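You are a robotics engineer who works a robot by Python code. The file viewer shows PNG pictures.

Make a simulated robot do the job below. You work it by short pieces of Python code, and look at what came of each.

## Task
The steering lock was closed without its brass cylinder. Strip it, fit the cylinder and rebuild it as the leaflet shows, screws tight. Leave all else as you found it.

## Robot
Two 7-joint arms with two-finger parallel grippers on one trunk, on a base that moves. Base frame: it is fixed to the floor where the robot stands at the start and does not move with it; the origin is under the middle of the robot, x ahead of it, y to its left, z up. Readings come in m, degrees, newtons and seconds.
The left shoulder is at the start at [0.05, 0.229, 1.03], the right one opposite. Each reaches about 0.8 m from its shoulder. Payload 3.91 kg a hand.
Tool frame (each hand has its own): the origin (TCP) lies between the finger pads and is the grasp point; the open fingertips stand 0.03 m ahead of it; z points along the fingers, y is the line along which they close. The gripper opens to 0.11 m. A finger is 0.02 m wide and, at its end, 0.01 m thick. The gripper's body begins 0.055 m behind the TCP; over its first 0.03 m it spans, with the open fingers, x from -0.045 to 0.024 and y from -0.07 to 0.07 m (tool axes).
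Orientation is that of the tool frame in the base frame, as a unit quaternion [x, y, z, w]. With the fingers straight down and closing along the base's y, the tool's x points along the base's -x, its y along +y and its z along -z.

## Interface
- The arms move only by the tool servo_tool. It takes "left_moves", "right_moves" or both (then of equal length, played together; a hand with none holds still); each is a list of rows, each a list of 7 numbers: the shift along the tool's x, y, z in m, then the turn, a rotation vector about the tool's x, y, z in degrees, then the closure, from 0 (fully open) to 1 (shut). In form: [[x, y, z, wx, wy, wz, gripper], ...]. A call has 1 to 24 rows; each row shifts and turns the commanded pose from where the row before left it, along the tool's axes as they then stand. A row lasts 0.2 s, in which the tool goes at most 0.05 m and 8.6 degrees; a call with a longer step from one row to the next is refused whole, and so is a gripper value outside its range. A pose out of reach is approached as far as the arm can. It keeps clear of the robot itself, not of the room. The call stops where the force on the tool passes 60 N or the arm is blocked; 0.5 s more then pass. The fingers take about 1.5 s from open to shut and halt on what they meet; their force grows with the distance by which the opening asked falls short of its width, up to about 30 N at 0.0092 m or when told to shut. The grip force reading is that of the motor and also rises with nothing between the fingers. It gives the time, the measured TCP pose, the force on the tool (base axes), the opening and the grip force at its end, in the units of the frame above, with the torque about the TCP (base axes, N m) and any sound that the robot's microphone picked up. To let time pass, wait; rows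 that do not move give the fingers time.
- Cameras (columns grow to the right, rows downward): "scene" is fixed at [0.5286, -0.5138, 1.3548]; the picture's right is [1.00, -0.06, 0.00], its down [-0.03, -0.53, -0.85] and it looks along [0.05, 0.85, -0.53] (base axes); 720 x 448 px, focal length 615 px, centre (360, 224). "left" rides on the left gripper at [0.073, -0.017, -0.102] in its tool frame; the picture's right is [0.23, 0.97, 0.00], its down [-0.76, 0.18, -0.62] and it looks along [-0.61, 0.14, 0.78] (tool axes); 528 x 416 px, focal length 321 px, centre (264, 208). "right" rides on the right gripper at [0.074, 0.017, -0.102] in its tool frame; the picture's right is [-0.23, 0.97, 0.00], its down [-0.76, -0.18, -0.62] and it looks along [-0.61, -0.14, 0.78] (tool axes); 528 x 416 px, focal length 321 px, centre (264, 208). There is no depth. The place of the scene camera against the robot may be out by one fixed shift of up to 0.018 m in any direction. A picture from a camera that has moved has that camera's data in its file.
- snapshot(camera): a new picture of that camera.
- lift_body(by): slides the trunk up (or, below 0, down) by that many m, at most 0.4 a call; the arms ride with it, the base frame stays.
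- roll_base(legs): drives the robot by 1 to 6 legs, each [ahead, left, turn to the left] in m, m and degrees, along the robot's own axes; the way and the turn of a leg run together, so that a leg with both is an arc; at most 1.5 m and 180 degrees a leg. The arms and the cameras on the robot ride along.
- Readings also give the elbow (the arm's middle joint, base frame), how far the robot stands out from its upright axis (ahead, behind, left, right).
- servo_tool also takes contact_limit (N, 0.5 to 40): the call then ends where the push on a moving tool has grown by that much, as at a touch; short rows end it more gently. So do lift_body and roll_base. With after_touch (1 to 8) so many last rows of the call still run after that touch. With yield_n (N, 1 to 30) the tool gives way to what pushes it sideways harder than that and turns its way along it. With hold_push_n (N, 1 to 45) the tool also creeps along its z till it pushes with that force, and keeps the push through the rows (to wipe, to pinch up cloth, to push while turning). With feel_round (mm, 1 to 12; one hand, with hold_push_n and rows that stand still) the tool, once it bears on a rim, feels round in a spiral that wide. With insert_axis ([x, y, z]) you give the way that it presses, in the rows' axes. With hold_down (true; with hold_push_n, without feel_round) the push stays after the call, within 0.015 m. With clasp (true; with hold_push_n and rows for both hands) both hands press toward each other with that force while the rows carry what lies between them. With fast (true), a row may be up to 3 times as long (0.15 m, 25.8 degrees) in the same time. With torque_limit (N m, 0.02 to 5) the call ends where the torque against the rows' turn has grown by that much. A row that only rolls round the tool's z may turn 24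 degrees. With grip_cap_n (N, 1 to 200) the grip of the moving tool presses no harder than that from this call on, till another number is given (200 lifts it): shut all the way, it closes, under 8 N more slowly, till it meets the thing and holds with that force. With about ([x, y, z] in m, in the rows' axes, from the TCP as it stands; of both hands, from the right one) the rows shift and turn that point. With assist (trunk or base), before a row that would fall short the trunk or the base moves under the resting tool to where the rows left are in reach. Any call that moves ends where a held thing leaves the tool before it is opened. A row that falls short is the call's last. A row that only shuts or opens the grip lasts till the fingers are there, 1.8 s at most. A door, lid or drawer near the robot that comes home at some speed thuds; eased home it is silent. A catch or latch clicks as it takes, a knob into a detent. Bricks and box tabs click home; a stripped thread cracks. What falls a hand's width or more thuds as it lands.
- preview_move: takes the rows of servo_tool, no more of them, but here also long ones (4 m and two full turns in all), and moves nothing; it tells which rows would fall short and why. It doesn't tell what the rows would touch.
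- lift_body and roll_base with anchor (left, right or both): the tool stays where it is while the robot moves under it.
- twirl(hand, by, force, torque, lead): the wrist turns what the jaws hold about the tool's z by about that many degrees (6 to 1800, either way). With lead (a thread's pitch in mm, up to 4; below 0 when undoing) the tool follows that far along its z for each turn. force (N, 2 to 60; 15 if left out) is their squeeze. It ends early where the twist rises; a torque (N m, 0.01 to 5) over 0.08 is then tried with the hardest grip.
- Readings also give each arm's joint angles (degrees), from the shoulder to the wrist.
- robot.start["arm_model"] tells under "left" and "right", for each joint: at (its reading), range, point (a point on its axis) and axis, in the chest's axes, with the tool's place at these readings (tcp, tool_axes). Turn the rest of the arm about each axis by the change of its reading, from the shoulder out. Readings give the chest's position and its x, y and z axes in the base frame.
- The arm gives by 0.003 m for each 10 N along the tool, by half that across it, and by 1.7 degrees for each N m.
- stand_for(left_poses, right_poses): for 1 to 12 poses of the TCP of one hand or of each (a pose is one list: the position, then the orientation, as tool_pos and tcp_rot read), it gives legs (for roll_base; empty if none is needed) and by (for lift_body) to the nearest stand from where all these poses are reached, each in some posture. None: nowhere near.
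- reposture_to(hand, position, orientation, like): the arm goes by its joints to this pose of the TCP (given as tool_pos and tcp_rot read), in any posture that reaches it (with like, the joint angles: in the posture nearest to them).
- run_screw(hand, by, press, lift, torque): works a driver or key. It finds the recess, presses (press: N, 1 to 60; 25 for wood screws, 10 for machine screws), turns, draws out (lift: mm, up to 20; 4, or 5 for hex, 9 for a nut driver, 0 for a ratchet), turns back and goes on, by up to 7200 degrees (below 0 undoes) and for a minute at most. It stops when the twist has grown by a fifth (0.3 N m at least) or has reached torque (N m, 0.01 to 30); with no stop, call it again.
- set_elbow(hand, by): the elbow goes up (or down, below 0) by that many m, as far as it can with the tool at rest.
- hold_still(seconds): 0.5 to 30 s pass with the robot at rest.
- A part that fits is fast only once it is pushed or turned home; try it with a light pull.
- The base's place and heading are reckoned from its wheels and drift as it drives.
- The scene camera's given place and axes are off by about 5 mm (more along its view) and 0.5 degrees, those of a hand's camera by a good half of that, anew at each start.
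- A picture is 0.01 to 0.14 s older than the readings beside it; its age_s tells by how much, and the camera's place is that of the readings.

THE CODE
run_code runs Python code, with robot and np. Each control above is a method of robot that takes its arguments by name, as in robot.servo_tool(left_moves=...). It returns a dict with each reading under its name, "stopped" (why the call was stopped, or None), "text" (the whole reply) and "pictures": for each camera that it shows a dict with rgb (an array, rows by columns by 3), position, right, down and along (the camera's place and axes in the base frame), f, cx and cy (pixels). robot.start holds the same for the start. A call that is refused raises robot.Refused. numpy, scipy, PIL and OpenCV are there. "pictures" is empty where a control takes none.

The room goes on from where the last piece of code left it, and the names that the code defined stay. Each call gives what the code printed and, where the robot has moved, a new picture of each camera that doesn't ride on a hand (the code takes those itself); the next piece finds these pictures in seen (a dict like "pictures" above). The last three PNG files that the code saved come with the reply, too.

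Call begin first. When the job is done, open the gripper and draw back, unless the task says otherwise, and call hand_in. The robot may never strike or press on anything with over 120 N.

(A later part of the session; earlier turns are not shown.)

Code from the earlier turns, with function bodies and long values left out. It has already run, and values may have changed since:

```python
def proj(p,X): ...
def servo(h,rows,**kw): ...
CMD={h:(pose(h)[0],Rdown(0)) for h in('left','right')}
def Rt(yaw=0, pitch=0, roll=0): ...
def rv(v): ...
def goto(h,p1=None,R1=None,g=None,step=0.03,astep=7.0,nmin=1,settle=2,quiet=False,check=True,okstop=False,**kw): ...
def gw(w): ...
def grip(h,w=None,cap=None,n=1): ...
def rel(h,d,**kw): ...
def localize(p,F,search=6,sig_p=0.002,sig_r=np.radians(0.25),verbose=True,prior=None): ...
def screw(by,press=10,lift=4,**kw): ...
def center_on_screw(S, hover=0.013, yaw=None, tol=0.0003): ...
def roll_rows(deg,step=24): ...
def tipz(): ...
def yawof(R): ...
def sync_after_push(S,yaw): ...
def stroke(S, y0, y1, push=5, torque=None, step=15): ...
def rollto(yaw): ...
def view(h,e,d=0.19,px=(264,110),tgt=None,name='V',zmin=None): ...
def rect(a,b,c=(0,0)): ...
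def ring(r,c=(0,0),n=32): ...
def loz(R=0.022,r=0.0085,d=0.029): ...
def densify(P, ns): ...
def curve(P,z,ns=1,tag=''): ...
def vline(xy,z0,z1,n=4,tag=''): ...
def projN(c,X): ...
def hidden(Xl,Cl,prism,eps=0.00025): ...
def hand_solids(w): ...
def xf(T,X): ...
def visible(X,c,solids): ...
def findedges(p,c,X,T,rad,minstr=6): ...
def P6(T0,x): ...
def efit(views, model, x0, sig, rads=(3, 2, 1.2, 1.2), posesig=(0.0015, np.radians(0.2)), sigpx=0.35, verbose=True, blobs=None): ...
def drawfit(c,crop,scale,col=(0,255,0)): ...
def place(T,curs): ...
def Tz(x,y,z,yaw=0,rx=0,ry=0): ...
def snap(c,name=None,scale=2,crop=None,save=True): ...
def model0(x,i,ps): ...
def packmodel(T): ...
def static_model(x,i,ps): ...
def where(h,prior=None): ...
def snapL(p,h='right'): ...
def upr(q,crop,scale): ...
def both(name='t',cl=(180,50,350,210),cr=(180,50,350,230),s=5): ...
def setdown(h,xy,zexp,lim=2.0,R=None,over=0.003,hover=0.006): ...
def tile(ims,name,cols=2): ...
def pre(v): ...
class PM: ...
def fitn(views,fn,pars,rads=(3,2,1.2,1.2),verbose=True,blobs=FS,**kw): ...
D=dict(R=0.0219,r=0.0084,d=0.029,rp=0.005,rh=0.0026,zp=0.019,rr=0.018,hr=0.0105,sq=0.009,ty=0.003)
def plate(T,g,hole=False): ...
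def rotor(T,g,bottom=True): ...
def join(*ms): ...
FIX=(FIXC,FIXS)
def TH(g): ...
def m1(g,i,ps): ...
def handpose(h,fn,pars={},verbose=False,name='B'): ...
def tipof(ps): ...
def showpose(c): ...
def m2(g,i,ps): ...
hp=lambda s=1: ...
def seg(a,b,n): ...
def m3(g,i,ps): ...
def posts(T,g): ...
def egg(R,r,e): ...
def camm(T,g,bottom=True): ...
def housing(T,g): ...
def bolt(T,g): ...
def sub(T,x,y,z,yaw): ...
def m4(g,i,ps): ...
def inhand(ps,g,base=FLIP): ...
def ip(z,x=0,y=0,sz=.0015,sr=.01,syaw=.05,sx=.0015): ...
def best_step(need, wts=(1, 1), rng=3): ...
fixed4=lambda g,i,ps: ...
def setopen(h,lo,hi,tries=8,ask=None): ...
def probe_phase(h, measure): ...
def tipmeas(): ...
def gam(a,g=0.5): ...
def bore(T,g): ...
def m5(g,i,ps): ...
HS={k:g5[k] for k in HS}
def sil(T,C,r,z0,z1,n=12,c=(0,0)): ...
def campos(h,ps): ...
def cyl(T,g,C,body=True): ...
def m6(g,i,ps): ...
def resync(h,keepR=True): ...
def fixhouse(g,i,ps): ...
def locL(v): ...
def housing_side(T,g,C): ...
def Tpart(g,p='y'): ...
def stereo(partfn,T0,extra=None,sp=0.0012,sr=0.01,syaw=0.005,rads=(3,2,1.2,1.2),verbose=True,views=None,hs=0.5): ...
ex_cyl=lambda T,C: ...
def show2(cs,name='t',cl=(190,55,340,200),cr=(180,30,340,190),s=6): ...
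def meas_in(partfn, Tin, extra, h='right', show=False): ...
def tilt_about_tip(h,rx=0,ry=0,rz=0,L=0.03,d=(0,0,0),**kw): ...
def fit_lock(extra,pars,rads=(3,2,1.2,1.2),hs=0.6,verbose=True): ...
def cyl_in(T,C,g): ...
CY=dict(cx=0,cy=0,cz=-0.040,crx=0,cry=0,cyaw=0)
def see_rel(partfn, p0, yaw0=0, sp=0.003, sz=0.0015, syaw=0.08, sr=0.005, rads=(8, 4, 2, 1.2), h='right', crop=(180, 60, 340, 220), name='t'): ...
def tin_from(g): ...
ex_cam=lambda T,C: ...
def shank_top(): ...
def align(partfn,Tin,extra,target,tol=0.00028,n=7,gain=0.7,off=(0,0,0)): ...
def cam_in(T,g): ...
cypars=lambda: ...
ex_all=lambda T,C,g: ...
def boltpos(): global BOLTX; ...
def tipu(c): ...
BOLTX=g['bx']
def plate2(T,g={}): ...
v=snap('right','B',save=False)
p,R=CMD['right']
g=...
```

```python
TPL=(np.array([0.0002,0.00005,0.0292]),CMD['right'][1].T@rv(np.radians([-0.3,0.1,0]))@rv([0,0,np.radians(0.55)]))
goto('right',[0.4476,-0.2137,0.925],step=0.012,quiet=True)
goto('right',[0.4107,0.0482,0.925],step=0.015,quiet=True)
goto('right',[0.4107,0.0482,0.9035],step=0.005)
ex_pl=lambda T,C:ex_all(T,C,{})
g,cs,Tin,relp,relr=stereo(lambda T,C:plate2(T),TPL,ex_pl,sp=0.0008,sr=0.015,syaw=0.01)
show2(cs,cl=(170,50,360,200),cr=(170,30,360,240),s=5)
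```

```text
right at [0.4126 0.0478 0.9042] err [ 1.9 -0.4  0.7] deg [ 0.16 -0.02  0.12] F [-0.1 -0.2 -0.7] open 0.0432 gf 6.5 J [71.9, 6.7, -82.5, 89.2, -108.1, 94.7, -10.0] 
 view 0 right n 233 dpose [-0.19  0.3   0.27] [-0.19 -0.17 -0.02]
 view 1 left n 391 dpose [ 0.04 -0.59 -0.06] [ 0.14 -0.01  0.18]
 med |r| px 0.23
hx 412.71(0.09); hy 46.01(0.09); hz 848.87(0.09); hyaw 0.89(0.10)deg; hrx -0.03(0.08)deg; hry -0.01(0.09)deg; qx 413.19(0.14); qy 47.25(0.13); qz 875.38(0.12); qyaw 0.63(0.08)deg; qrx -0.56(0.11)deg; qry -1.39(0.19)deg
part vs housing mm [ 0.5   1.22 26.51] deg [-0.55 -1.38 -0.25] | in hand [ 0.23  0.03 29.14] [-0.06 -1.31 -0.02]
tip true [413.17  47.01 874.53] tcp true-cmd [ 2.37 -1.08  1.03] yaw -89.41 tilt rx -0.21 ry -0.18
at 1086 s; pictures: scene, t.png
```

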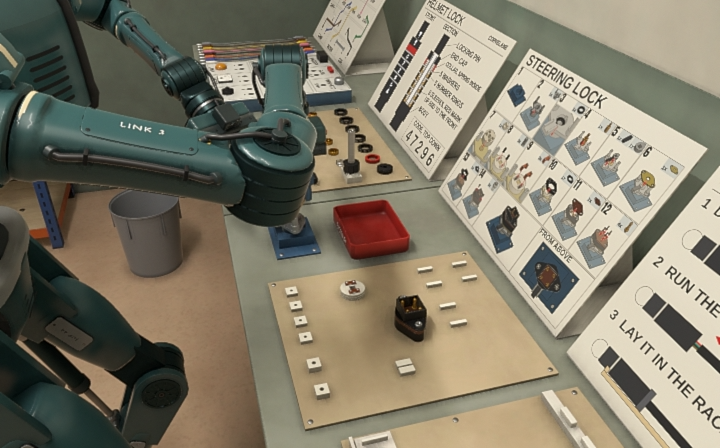

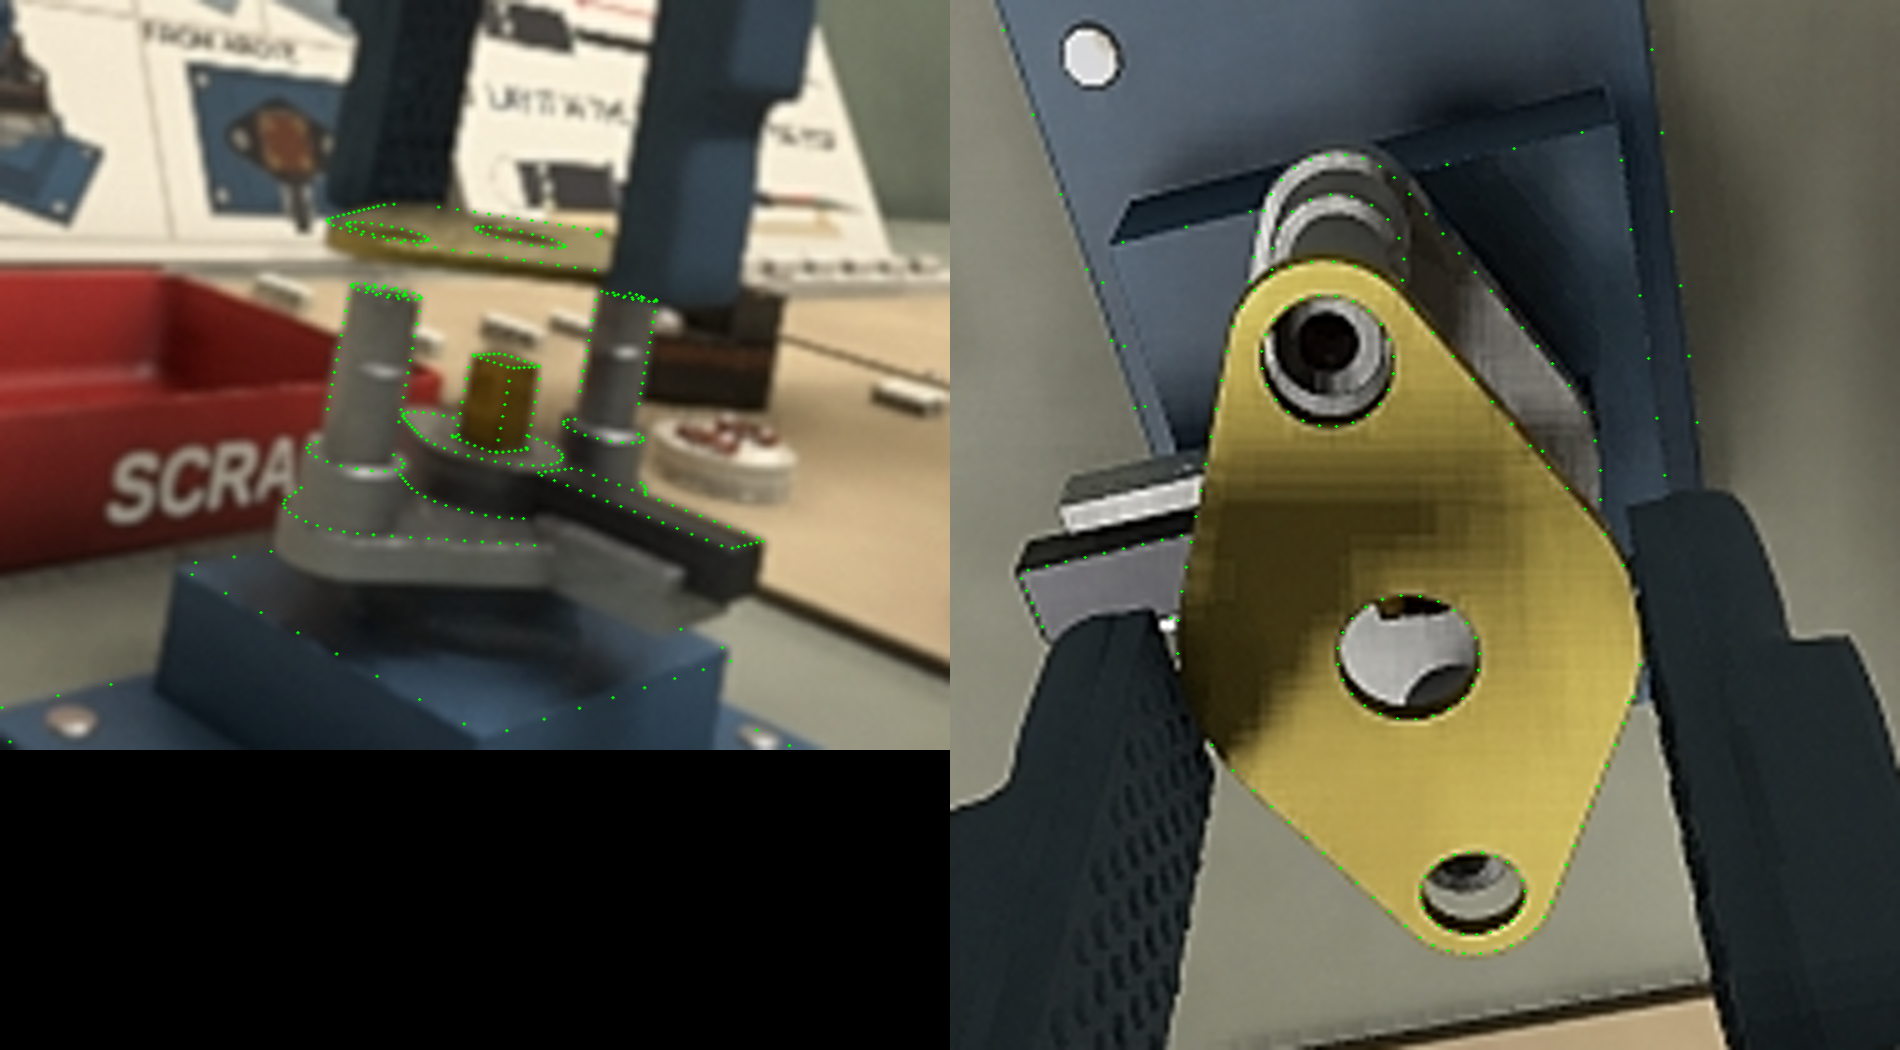

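```python
def align2(partfn,Tin,extra,target=(0,0),tol=0.00035,n=6,gain=0.75,off=(0,0,0),**kw):
    for i in range(n):
        g,cs,Ti,relp,relr=stereo(partfn,Tin,extra,verbose=False,**kw)
        q=relp+rv(np.radians(relr))@np.array(off)
        e=np.r_[(np.array(target)[:2]-q[:2]),0]
        if np.abs(e).max()<tol: print('aligned, err',(-e*1e3).round(2));return True,g,cs,relp,relr
        if i<n-1: rel('right',e*gain,quiet=True,settle=3)
    print('not aligned',(-e*1e3).round(2));return False,g,cs,relp,relr
TPL=(np.array([0.00022,0.00004,0.02915]),TPL[1])
rel('right',[-0.0006,-0.0011,-0.003],step=0.002,settle=3,contact_limit=1.5)
ok,g,cs,relp,relr=align2(lambda T,C:plate2(T),TPL,ex_pl,sp=0.0004,sr=0.006,syaw=0.003,hs=0.3,tol=0.0004)
show2(cs,cl=(170,50,360,200),cr=(170,30,360,240),s=5)
```

```text
right at [0.4116 0.0472 0.9014] err [1.5 0.1 0.9] deg [ 0.16 -0.02  0.12] F [-0.1 -0.2 -0.4] open 0.0432 gf 6.4 J [71.6, 6.9, -82.7, 89.6, -108.3, 94.4, -9.9] 
part vs housing mm [-0.74  0.01 23.87] deg [-0.69 -0.7  -0.17] | in hand [ 0.18  0.01 29.28] [-0.17 -0.77  0.1 ]
tip true [412.01  45.9  871.87] tcp true-cmd [ 1.87 -1.04  1.37] yaw -89.41 tilt rx -0.31 ry -0.08
part vs housing mm [ 0.28 -0.17 23.63] deg [-0.77 -0.66 -0.17] | in hand [ 0.15  0.03 29.34] [-0.2  -0.69  0.07]
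tip true [412.97  45.77 871.75] tcp true-cmd [ 2.25 -1.14  1.24] yaw -89.39 tilt rx -0.36 ry -0.13
aligned, err [ 0.28 -0.17 -0.  ]
at 1088 s; pictures: scene, t.png
```

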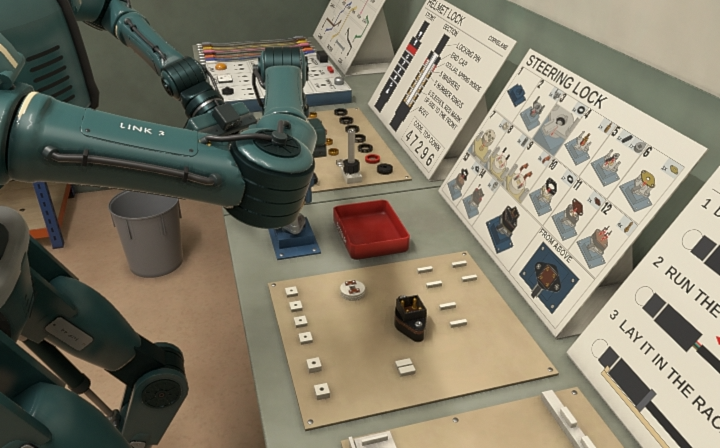

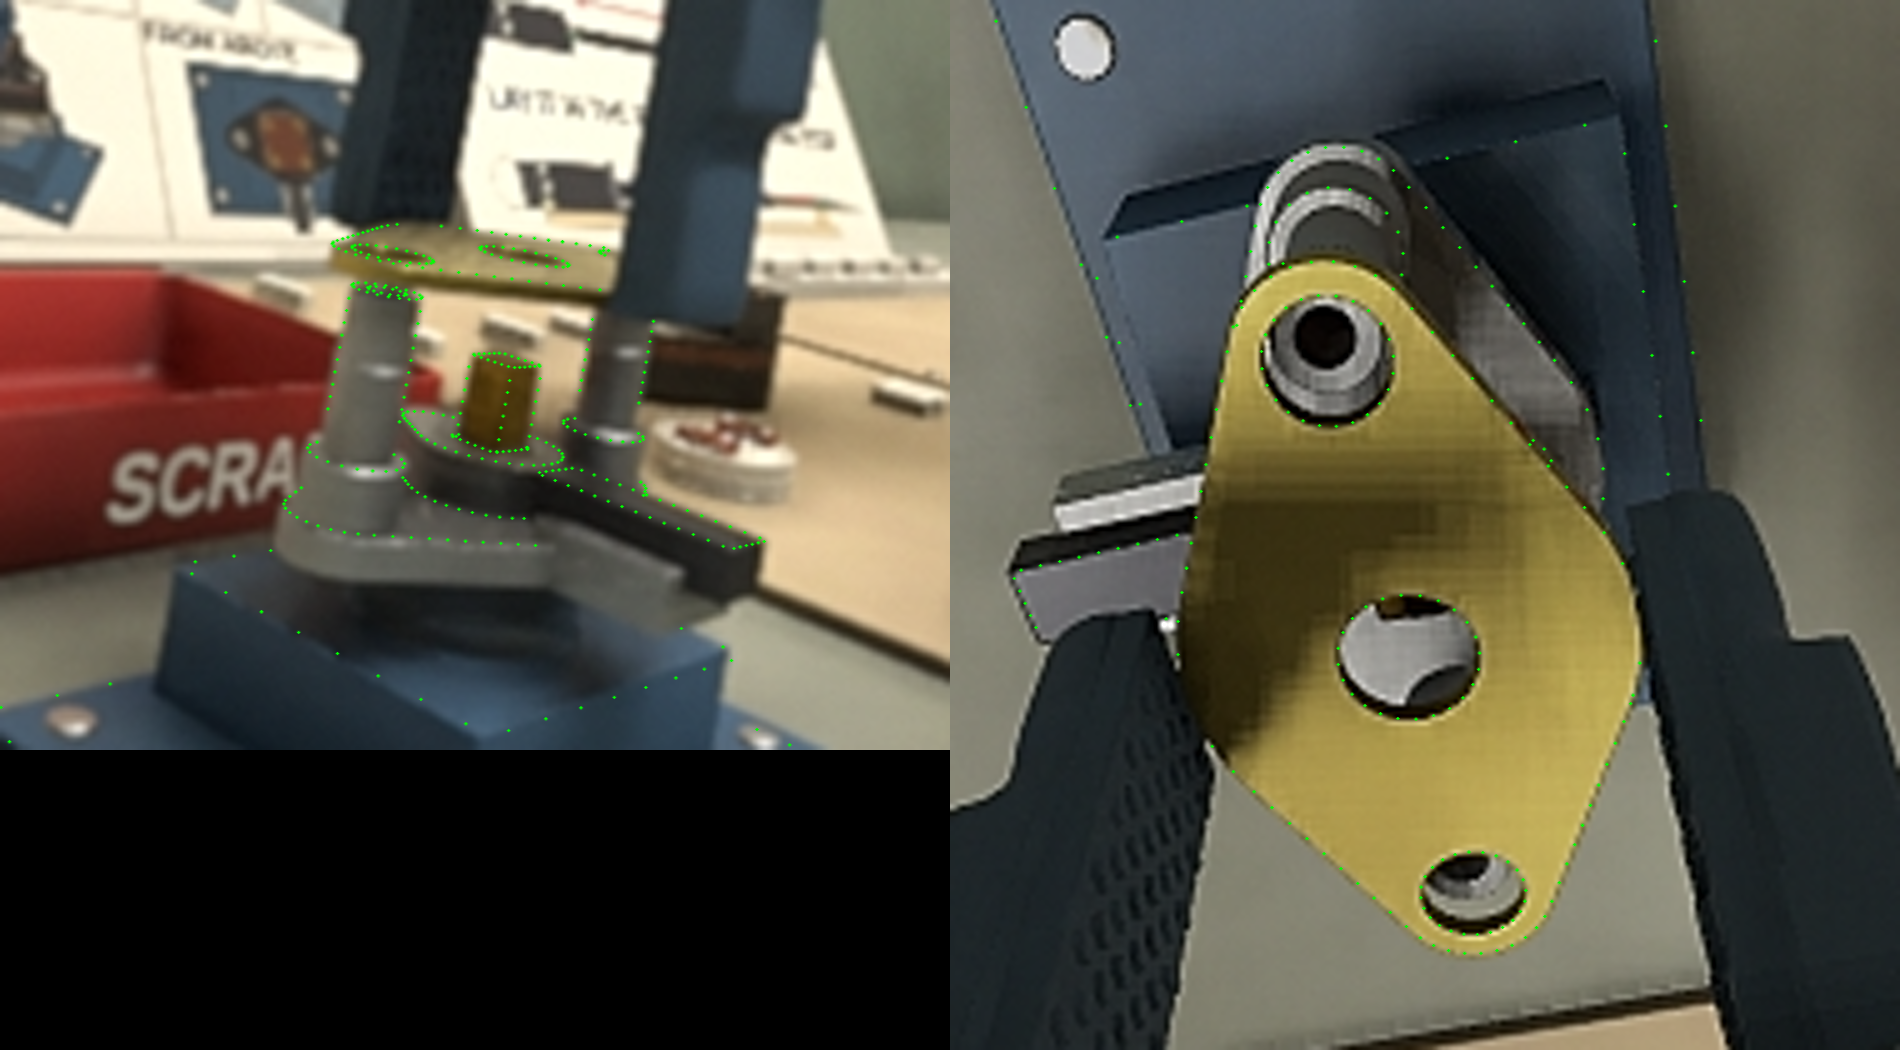

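```python
r=rel('right',[0,0,-0.003],step=0.0005,settle=2,contact_limit=1.2,okstop=True)
g,cs,Tin,relp,relr=stereo(lambda T,C:plate2(T),TPL,ex_pl,sp=0.0005,sr=0.02,syaw=0.005,hs=0.3,verbose=False)
if not r['stopped'] and abs(relr[0])<1.5:
    r=rel('right',[0,0,-0.003],step=0.0005,settle=2,contact_limit=1.2,okstop=True)
    g,cs,Tin,relp,relr=stereo(lambda T,C:plate2(T),TPL,ex_pl,sp=0.0005,sr=0.02,syaw=0.005,hs=0.3,verbose=False)
show2(cs,cl=(170,50,360,200),cr=(170,30,360,240),s=5)
```

```text
right at [0.4129 0.0472 0.8989] err [2.2 0.1 1.4] deg [ 0.16 -0.02  0.12] F [ 0.2 -0.3 -0.4] open 0.0432 gf 6.7 J [71.4, 7.0, -82.9, 89.3, -108.5, 94.1, -10.1] 
part vs housing mm [ 0.21 -0.18 20.99] deg [-0.61 -1.3  -0.01] | in hand [ 0.23  0.01 29.25] [-0.17 -1.31  0.03]
tip true [412.89  45.63 868.93] tcp true-cmd [ 2.16 -1.33  1.43] yaw -89.35 tilt rx -0.26 ry -0.14
right at [0.4126 0.0467 0.895 ] err [ 1.9 -0.4  0.5] deg [ 0.16 -0.02  0.12] F [ 0.5 -0.5 -1.1] open 0.0432 gf 6.4 J [71.1, 6.9, -83.2, 89.1, -108.8, 93.8, -10.2] 
part vs housing mm [ 0.04 -0.27 17.49] deg [-0.7  -1.56  0.25] | in hand [ 0.39 -0.1  28.79] [-0.37 -1.58 -0.07]
tip true [412.69  45.56 865.15] tcp true-cmd [ 1.99 -1.44  0.65] yaw -89.32 tilt rx -0.18 ry -0.09
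at 1092 s; pictures: scene, t.png
```

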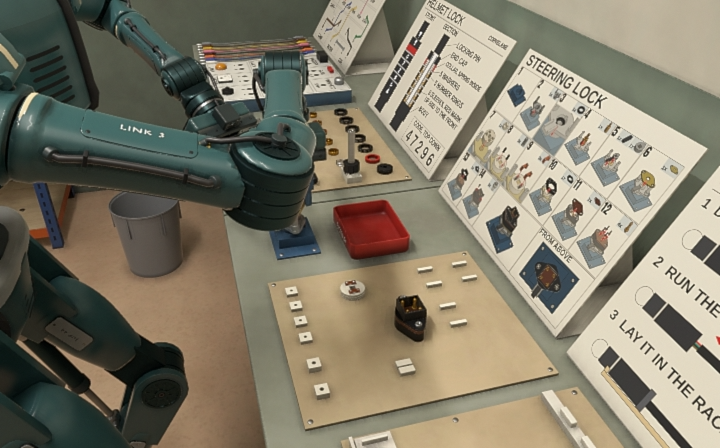

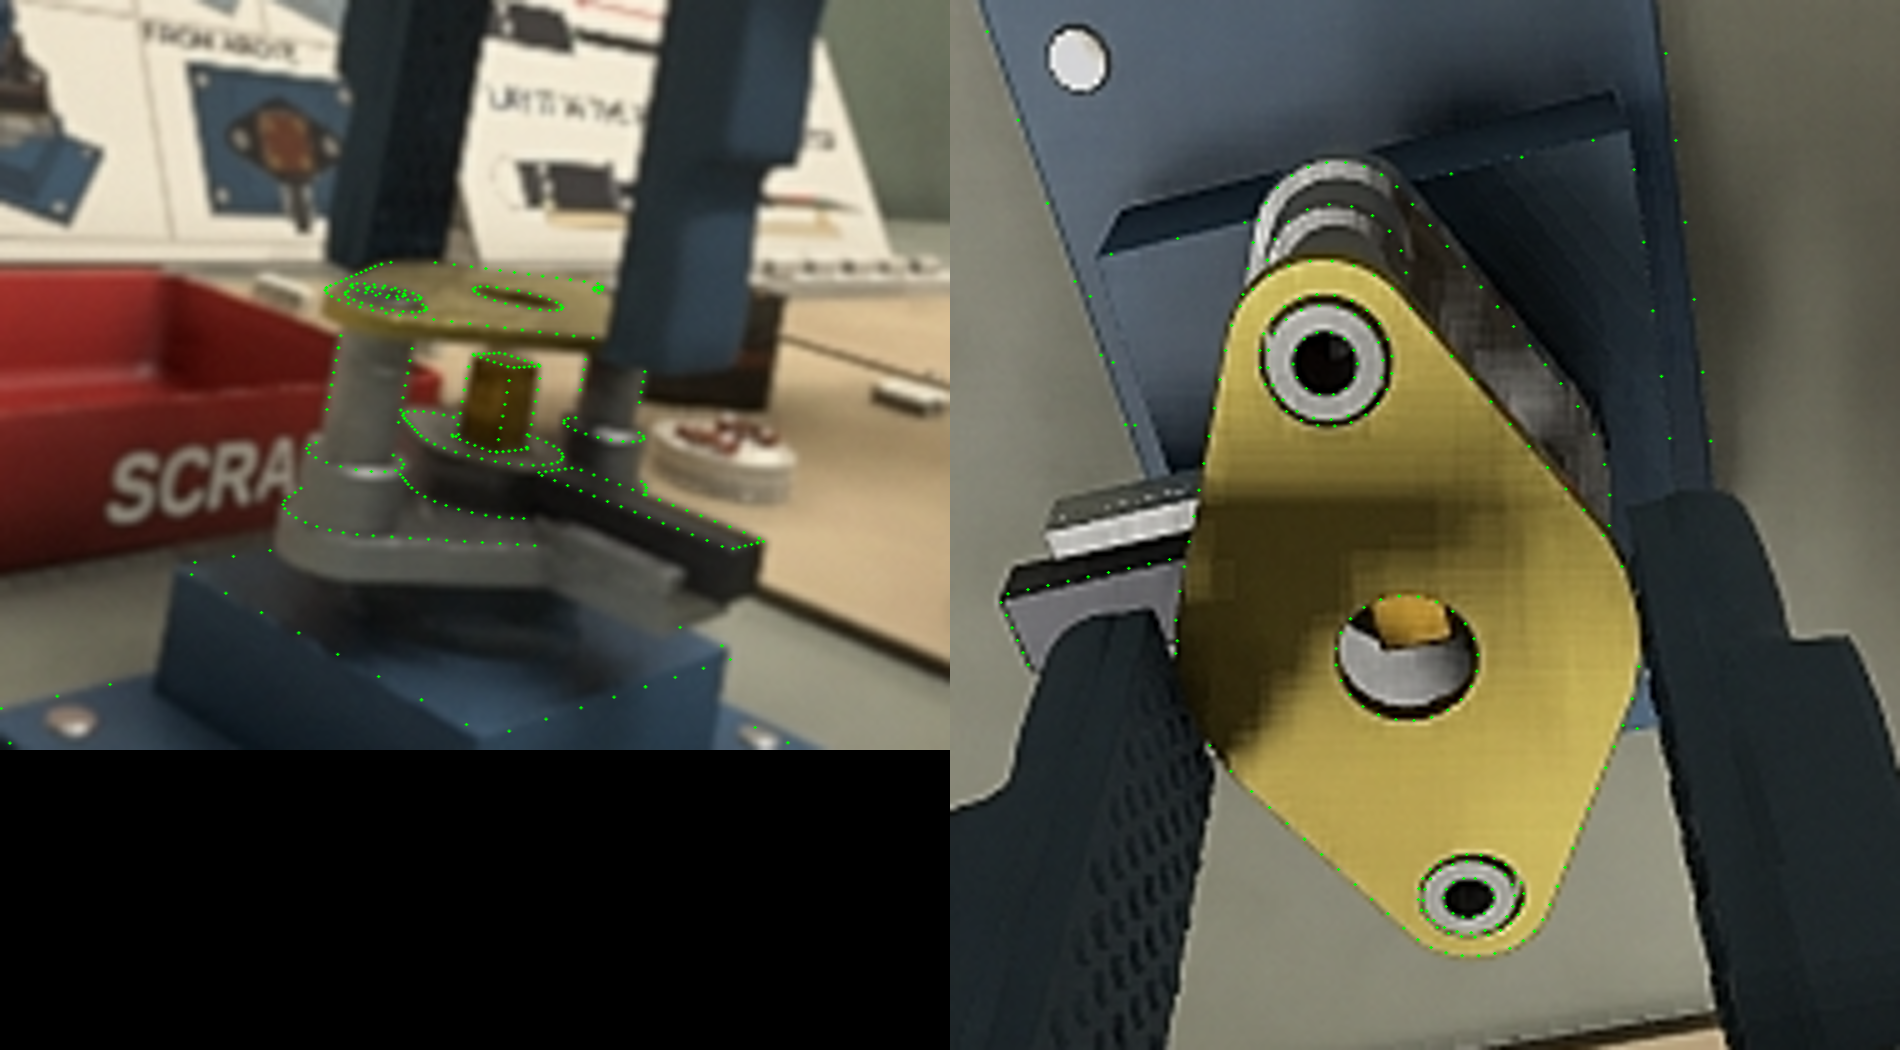

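```python
r=rel('right',[0,0,-0.008],step=0.001,settle=2,contact_limit=1.5,okstop=True)
g,cs,Tin,relp,relr=stereo(lambda T,C:plate2(T),TPL,ex_pl,sp=0.0005,sr=0.02,syaw=0.005,hs=0.3,verbose=False)
if not r['stopped'] and abs(relr[0])<2.5:
    r=rel('right',[0,0,-(relp[2]-0.0015)],step=0.001,settle=2,contact_limit=1.5,okstop=True)
    g,cs,Tin,relp,relr=stereo(lambda T,C:plate2(T),TPL,ex_pl,sp=0.0005,sr=0.02,syaw=0.005,hs=0.3,verbose=False)
show2(cs,cl=(170,50,360,200),cr=(170,30,360,240),s=5)
```

```text
right at [0.4129 0.0464 0.8879] err [ 2.3 -0.7  1.4] deg [ 0.16 -0.02  0.12] F [-0.2 -0.6 -0.6] open 0.0432 gf 6.7 J [70.5, 6.9, -83.8, 88.7, -109.4, 93.0, -10.4] 
part vs housing mm [ 0.16 -0.4   9.58] deg [-1.01 -1.13  0.17] | in hand [ 0.3  -0.06 28.99] [-0.49 -1.15  0.01]
tip true [412.74  45.68 857.56] tcp true-cmd [ 2.03 -1.23  1.06] yaw -89.31 tilt rx -0.35 ry -0.11
right at [0.4125 0.0474 0.879 ] err [1.9 0.3 0.6] deg [ 0.16 -0.02  0.12] F [-0.3 -0.3 -0.4] open 0.0432 gf 6.1 J [69.8, 6.9, -84.4, 88.2, -110.1, 92.1, -10.7] 
part vs housing mm [ 0.13 -0.46  1.62] deg [-1.   -1.26  0.15] | in hand [ 0.39 -0.02 28.71] [-0.56 -1.35  0.09]
tip true [412.77  45.36 849.19] tcp true-cmd [ 2.1  -1.6   0.78] yaw -89.33 tilt rx -0.26 ry -0.04
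at 1097 s; pictures: scene, t.png
```

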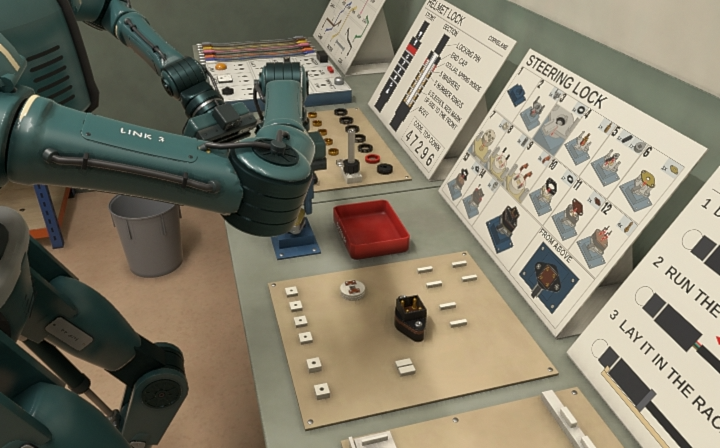

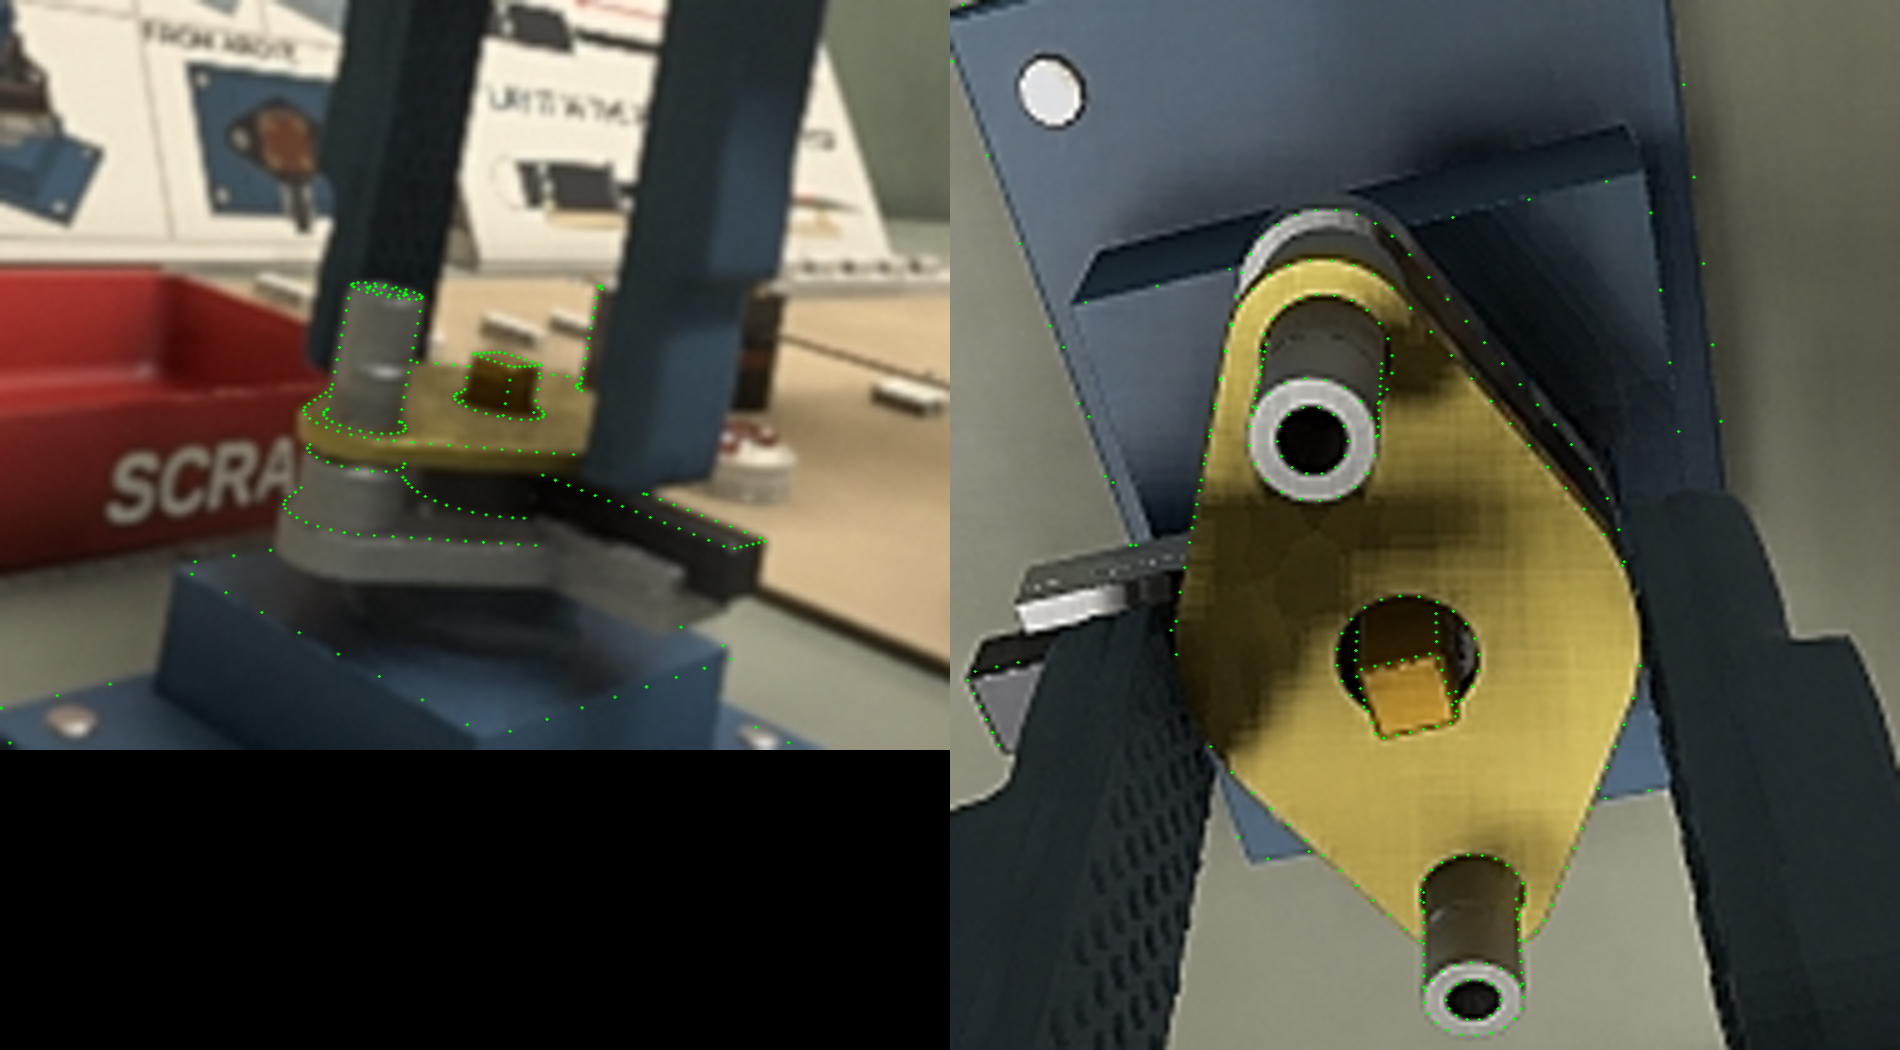

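```python
r=rel('right',[0,0,-0.001],step=0.0005,settle=2,contact_limit=1.2,okstop=True)
grip('right',0.052,n=2)
rel('right',[0,0,0.03],step=0.006,quiet=True)
def plate_in(T,g):
    g={**PL,**g};return plate2((T[0]+T[1]@np.array([g['px'],g['py'],g['pz']]),T[1]@rv([g['prx'],g['pry'],0])@rv([0,0,g['pyaw']])))
PL=dict(px=0,py=0,pz=0,prx=0,pry=0,pyaw=0)
g,cs=fit_lock(lambda T,C,g:join(ex_all(T,C,g),plate_in(T,g)),dict(**cypars(),px=(0,.001),py=(0,.001),pz=(0,.001),prx=(0,.01),pry=(0,.01),pyaw=(0,.01),bx=(BOLTX,.001)))
show2(cs,cl=(170,50,360,200),cr=(170,30,360,220),s=5)
```

```text
right at [0.4135 0.0463 0.8781] err [ 2.9 -0.8  0.7] deg [ 0.16 -0.02  0.12] F [-0.1  0.  -0.3] open 0.0432 gf 6.2 J [69.7, 6.9, -84.5, 88.1, -110.2, 92.0, -10.7] 
right grip: open 0.0522 gf 0.1 F [-0.  -0.1 -0.1] M [-0.01, 0.0, 0.0] pos [0.4135 0.0463 0.8781] 
 view 0 right n 367 dpose [-0.05 -0.03  0.1 ] [ 0.03 -0.08 -0.01]
 view 1 left n 324 dpose [ 0.1  -0.4   0.45] [0.32 0.23 0.03]
 med |r| px 0.21
hx 412.66(0.09); hy 45.76(0.09); hz 848.78(0.09); hyaw 0.81(0.06)deg; hrx -0.35(0.07)deg; hry -0.03(0.09)deg; cx 0.22(0.20); cy -0.35(0.20); cz -39.65(0.07); crx 0.39(0.24)deg; cry 0.21(0.25)deg; cyaw 1.61(0.68)deg; px 0.25(0.03); py -0.16(0.05); pz 0.06(0.06); prx -0.81(0.11)deg; pry -1.49(0.21)deg; pyaw -0.04(0.08)deg; bx -43.90(0.10)
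tip true [412.97  45.3  878.63] tcp true-cmd [ 2.32 -1.79  1.21] yaw -89.37 tilt rx 0.01 ry 0.01
at 1101 s; pictures: scene, t.png
```

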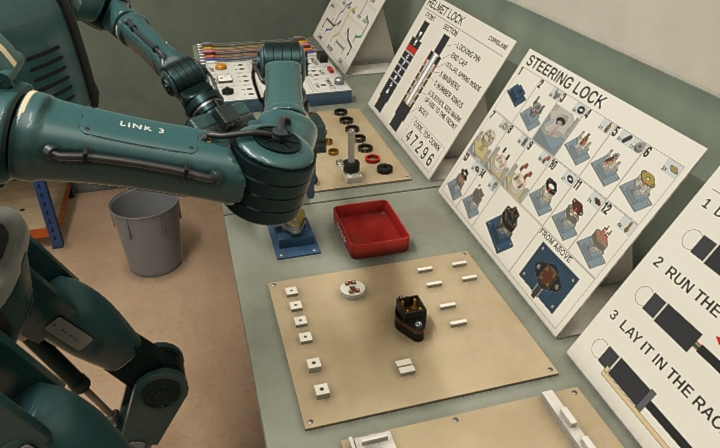

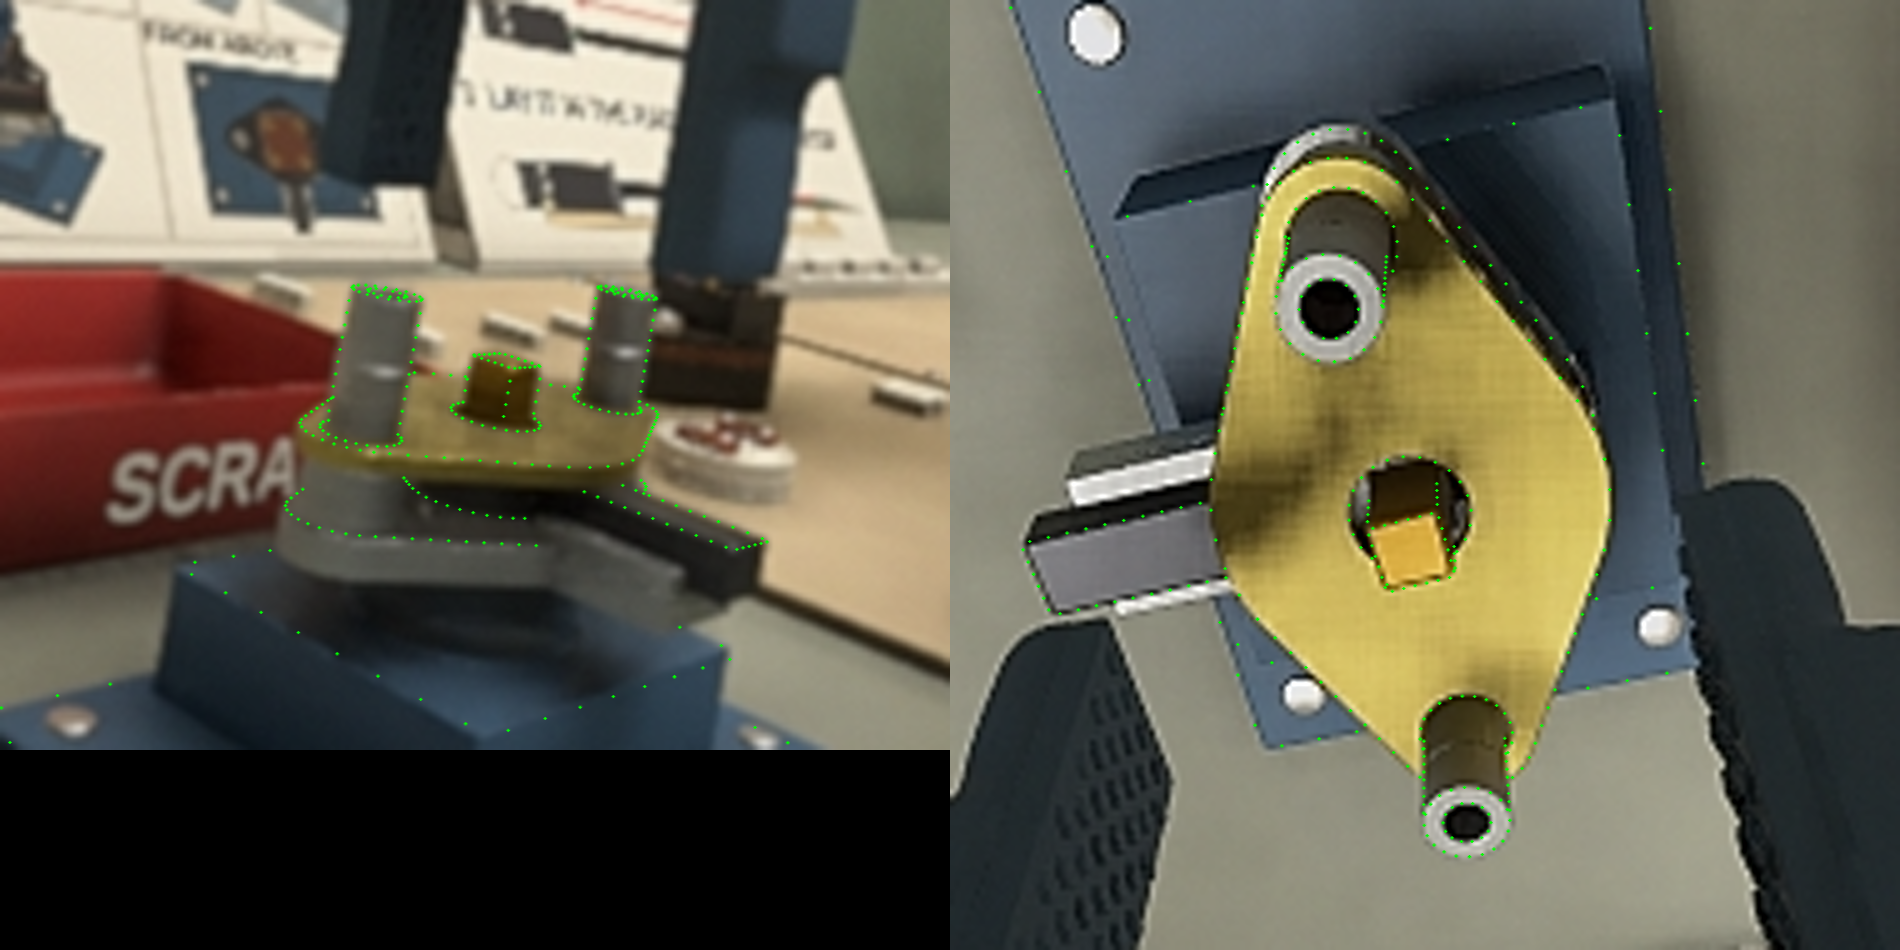

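```python
v=pre(snap('right','B',save=False))
g1,cs1=fitn([v],lambda g,i,ps:join(FIX,housing_side(TH(g),{},campos('right',ps)),ex_all(TH(g),campos('right',ps),g),plate_in(TH(g),g)),dict(**hp(0.4),**cypars(),px=(0,.001),py=(0,.001),pz=(0,.001),prx=(0,.01),pry=(0,.01),pyaw=(0,.01),bx=(BOLTX,.001)))
for k in HS: HS[k]=(g1[k]+HS[k])/2
for k in CY: CY[k]=(g1[k]+g[k])/2
PL.update(px=g1['px'],py=g1['py'])
print(shank_top()*1e3)
goto('right',[0.4107,0.047,0.93],step=0.02,quiet=True)
goto('right',[0.467,-0.124,0.93],Rt(-89.5),g=gw(0.050),quiet=True)
goto('right',[0.467,-0.124,0.862],step=0.012)
g,c=see_rel(lambda T,C:rotor(T,{}),[0.467,-0.124,0.8028],1,crop=(170,50,350,230),rads=(10,5,2,1.2))
```

```text
view 0 right n 370 dpose [ 0.01 -0.2  -0.12] [ 0.1  -0.03 -0.02]
 med |r| px 0.16
hx 412.69(0.10); hy 45.80(0.10); hz 848.91(0.15); hyaw 0.78(0.06)deg; hrx -0.16(0.08)deg; hry -0.01(0.08)deg; cx 0.23(0.20); cy -0.32(0.23); cz -39.47(0.41); crx 0.32(0.27)deg; cry 0.14(0.25)deg; cyaw 1.13(0.68)deg; px 0.20(0.05); py -0.34(0.12); pz -0.39(0.29); prx 0.15(0.30)deg; pry -0.20(0.38)deg; pyaw -0.11(0.09)deg; bx -43.79(0.11)
[ 0.3666 -0.6332  8.3213]
right at [ 0.469  -0.1241  0.862 ] err [ 2.  -0.1  0. ] deg [0.   0.   0.21] F [ 0.1  0.2 -0.7] open 0.0505 gf 0.1 J [68.4, 32.0, -81.7, 93.5, -108.3, 87.7, -30.2] 
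 view 0 right n 94 dpose [-0.  0.  0.] [-0.  0.  0.]
 med |r| px 0.07
qx 467.88(0.05); qy -124.76(0.12); qz 802.38(0.22); qyaw 0.85(0.91)deg; qrx 0.02(0.22)deg; qry -0.04(0.23)deg
at 1106 s; pictures: scene, t.png
```

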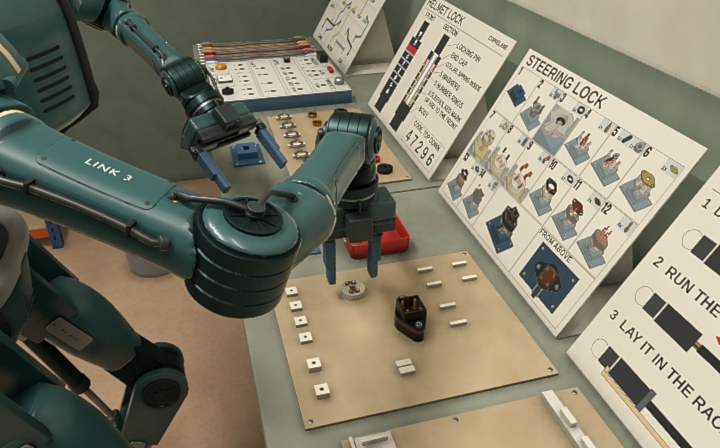

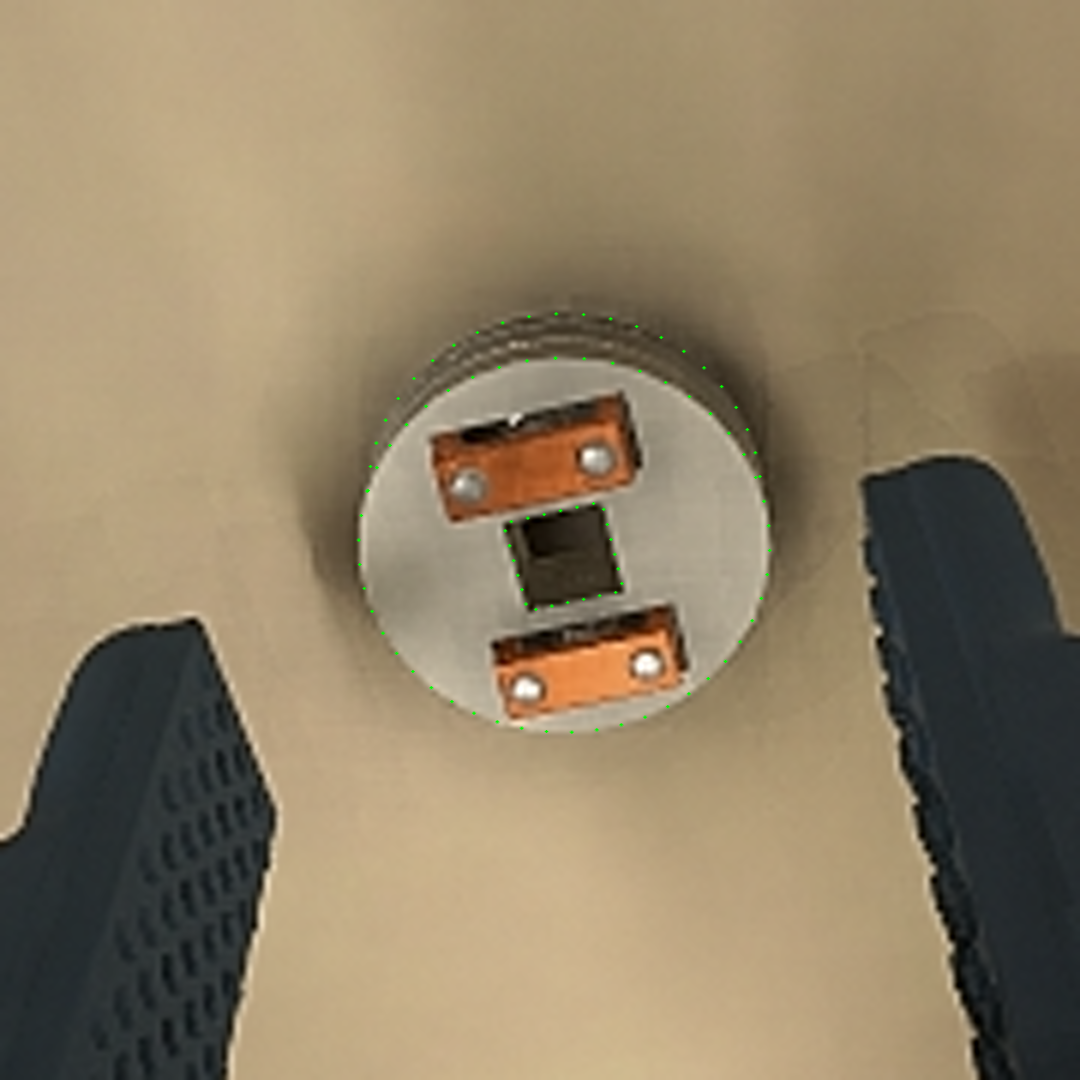

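```python
goto('right',[g['qx'],g['qy'],0.845],step=0.006,quiet=True)
g,c=see_rel(lambda T,C:rotor(T,{}),[g['qx'],g['qy'],g['qz']],1,rads=(5,2,1.2),name=None)
r=goto('right',[g['qx'],g['qy'],g['qz']+0.0328],step=0.0015,contact_limit=1.5,okstop=True)
g,c=see_rel(lambda T,C:rotor(T,{}),[g['qx'],g['qy'],g['qz']],1,crop=(170,70,350,250),rads=(5,2,1.2))
print((np.array([g['qx'],g['qy'],g['qz']])-CMD['right'][0])*1e3)
```

```text
view 0 right n 93 dpose [0. 0. 0.] [-0.  0. -0.]
 med |r| px 0.09
qx 467.40(0.05); qy -125.09(0.11); qz 802.21(0.19); qyaw 1.05(0.87)deg; qrx 0.02(0.20)deg; qry -0.17(0.22)deg
right at [ 0.4684 -0.1243  0.8365] err [1.  0.8 1.5] deg [0.   0.   0.21] F [ 0.7  0.2 -0. ] open 0.0505 gf 0.2 J [66.1, 31.4, -83.0, 91.4, -110.4, 84.8, -31.1] 
 view 0 right n 92 dpose [-0. -0.  0.] [0. 0. 0.]
 med |r| px 0.11
qx 468.11(0.05); qy -124.69(0.11); qz 802.08(0.17); qyaw 0.87(0.83)deg; qrx -0.06(0.20)deg; qry -0.07(0.21)deg
[  0.7118   0.3929 -32.9255]
at 1109 s; pictures: scene, t.png
```

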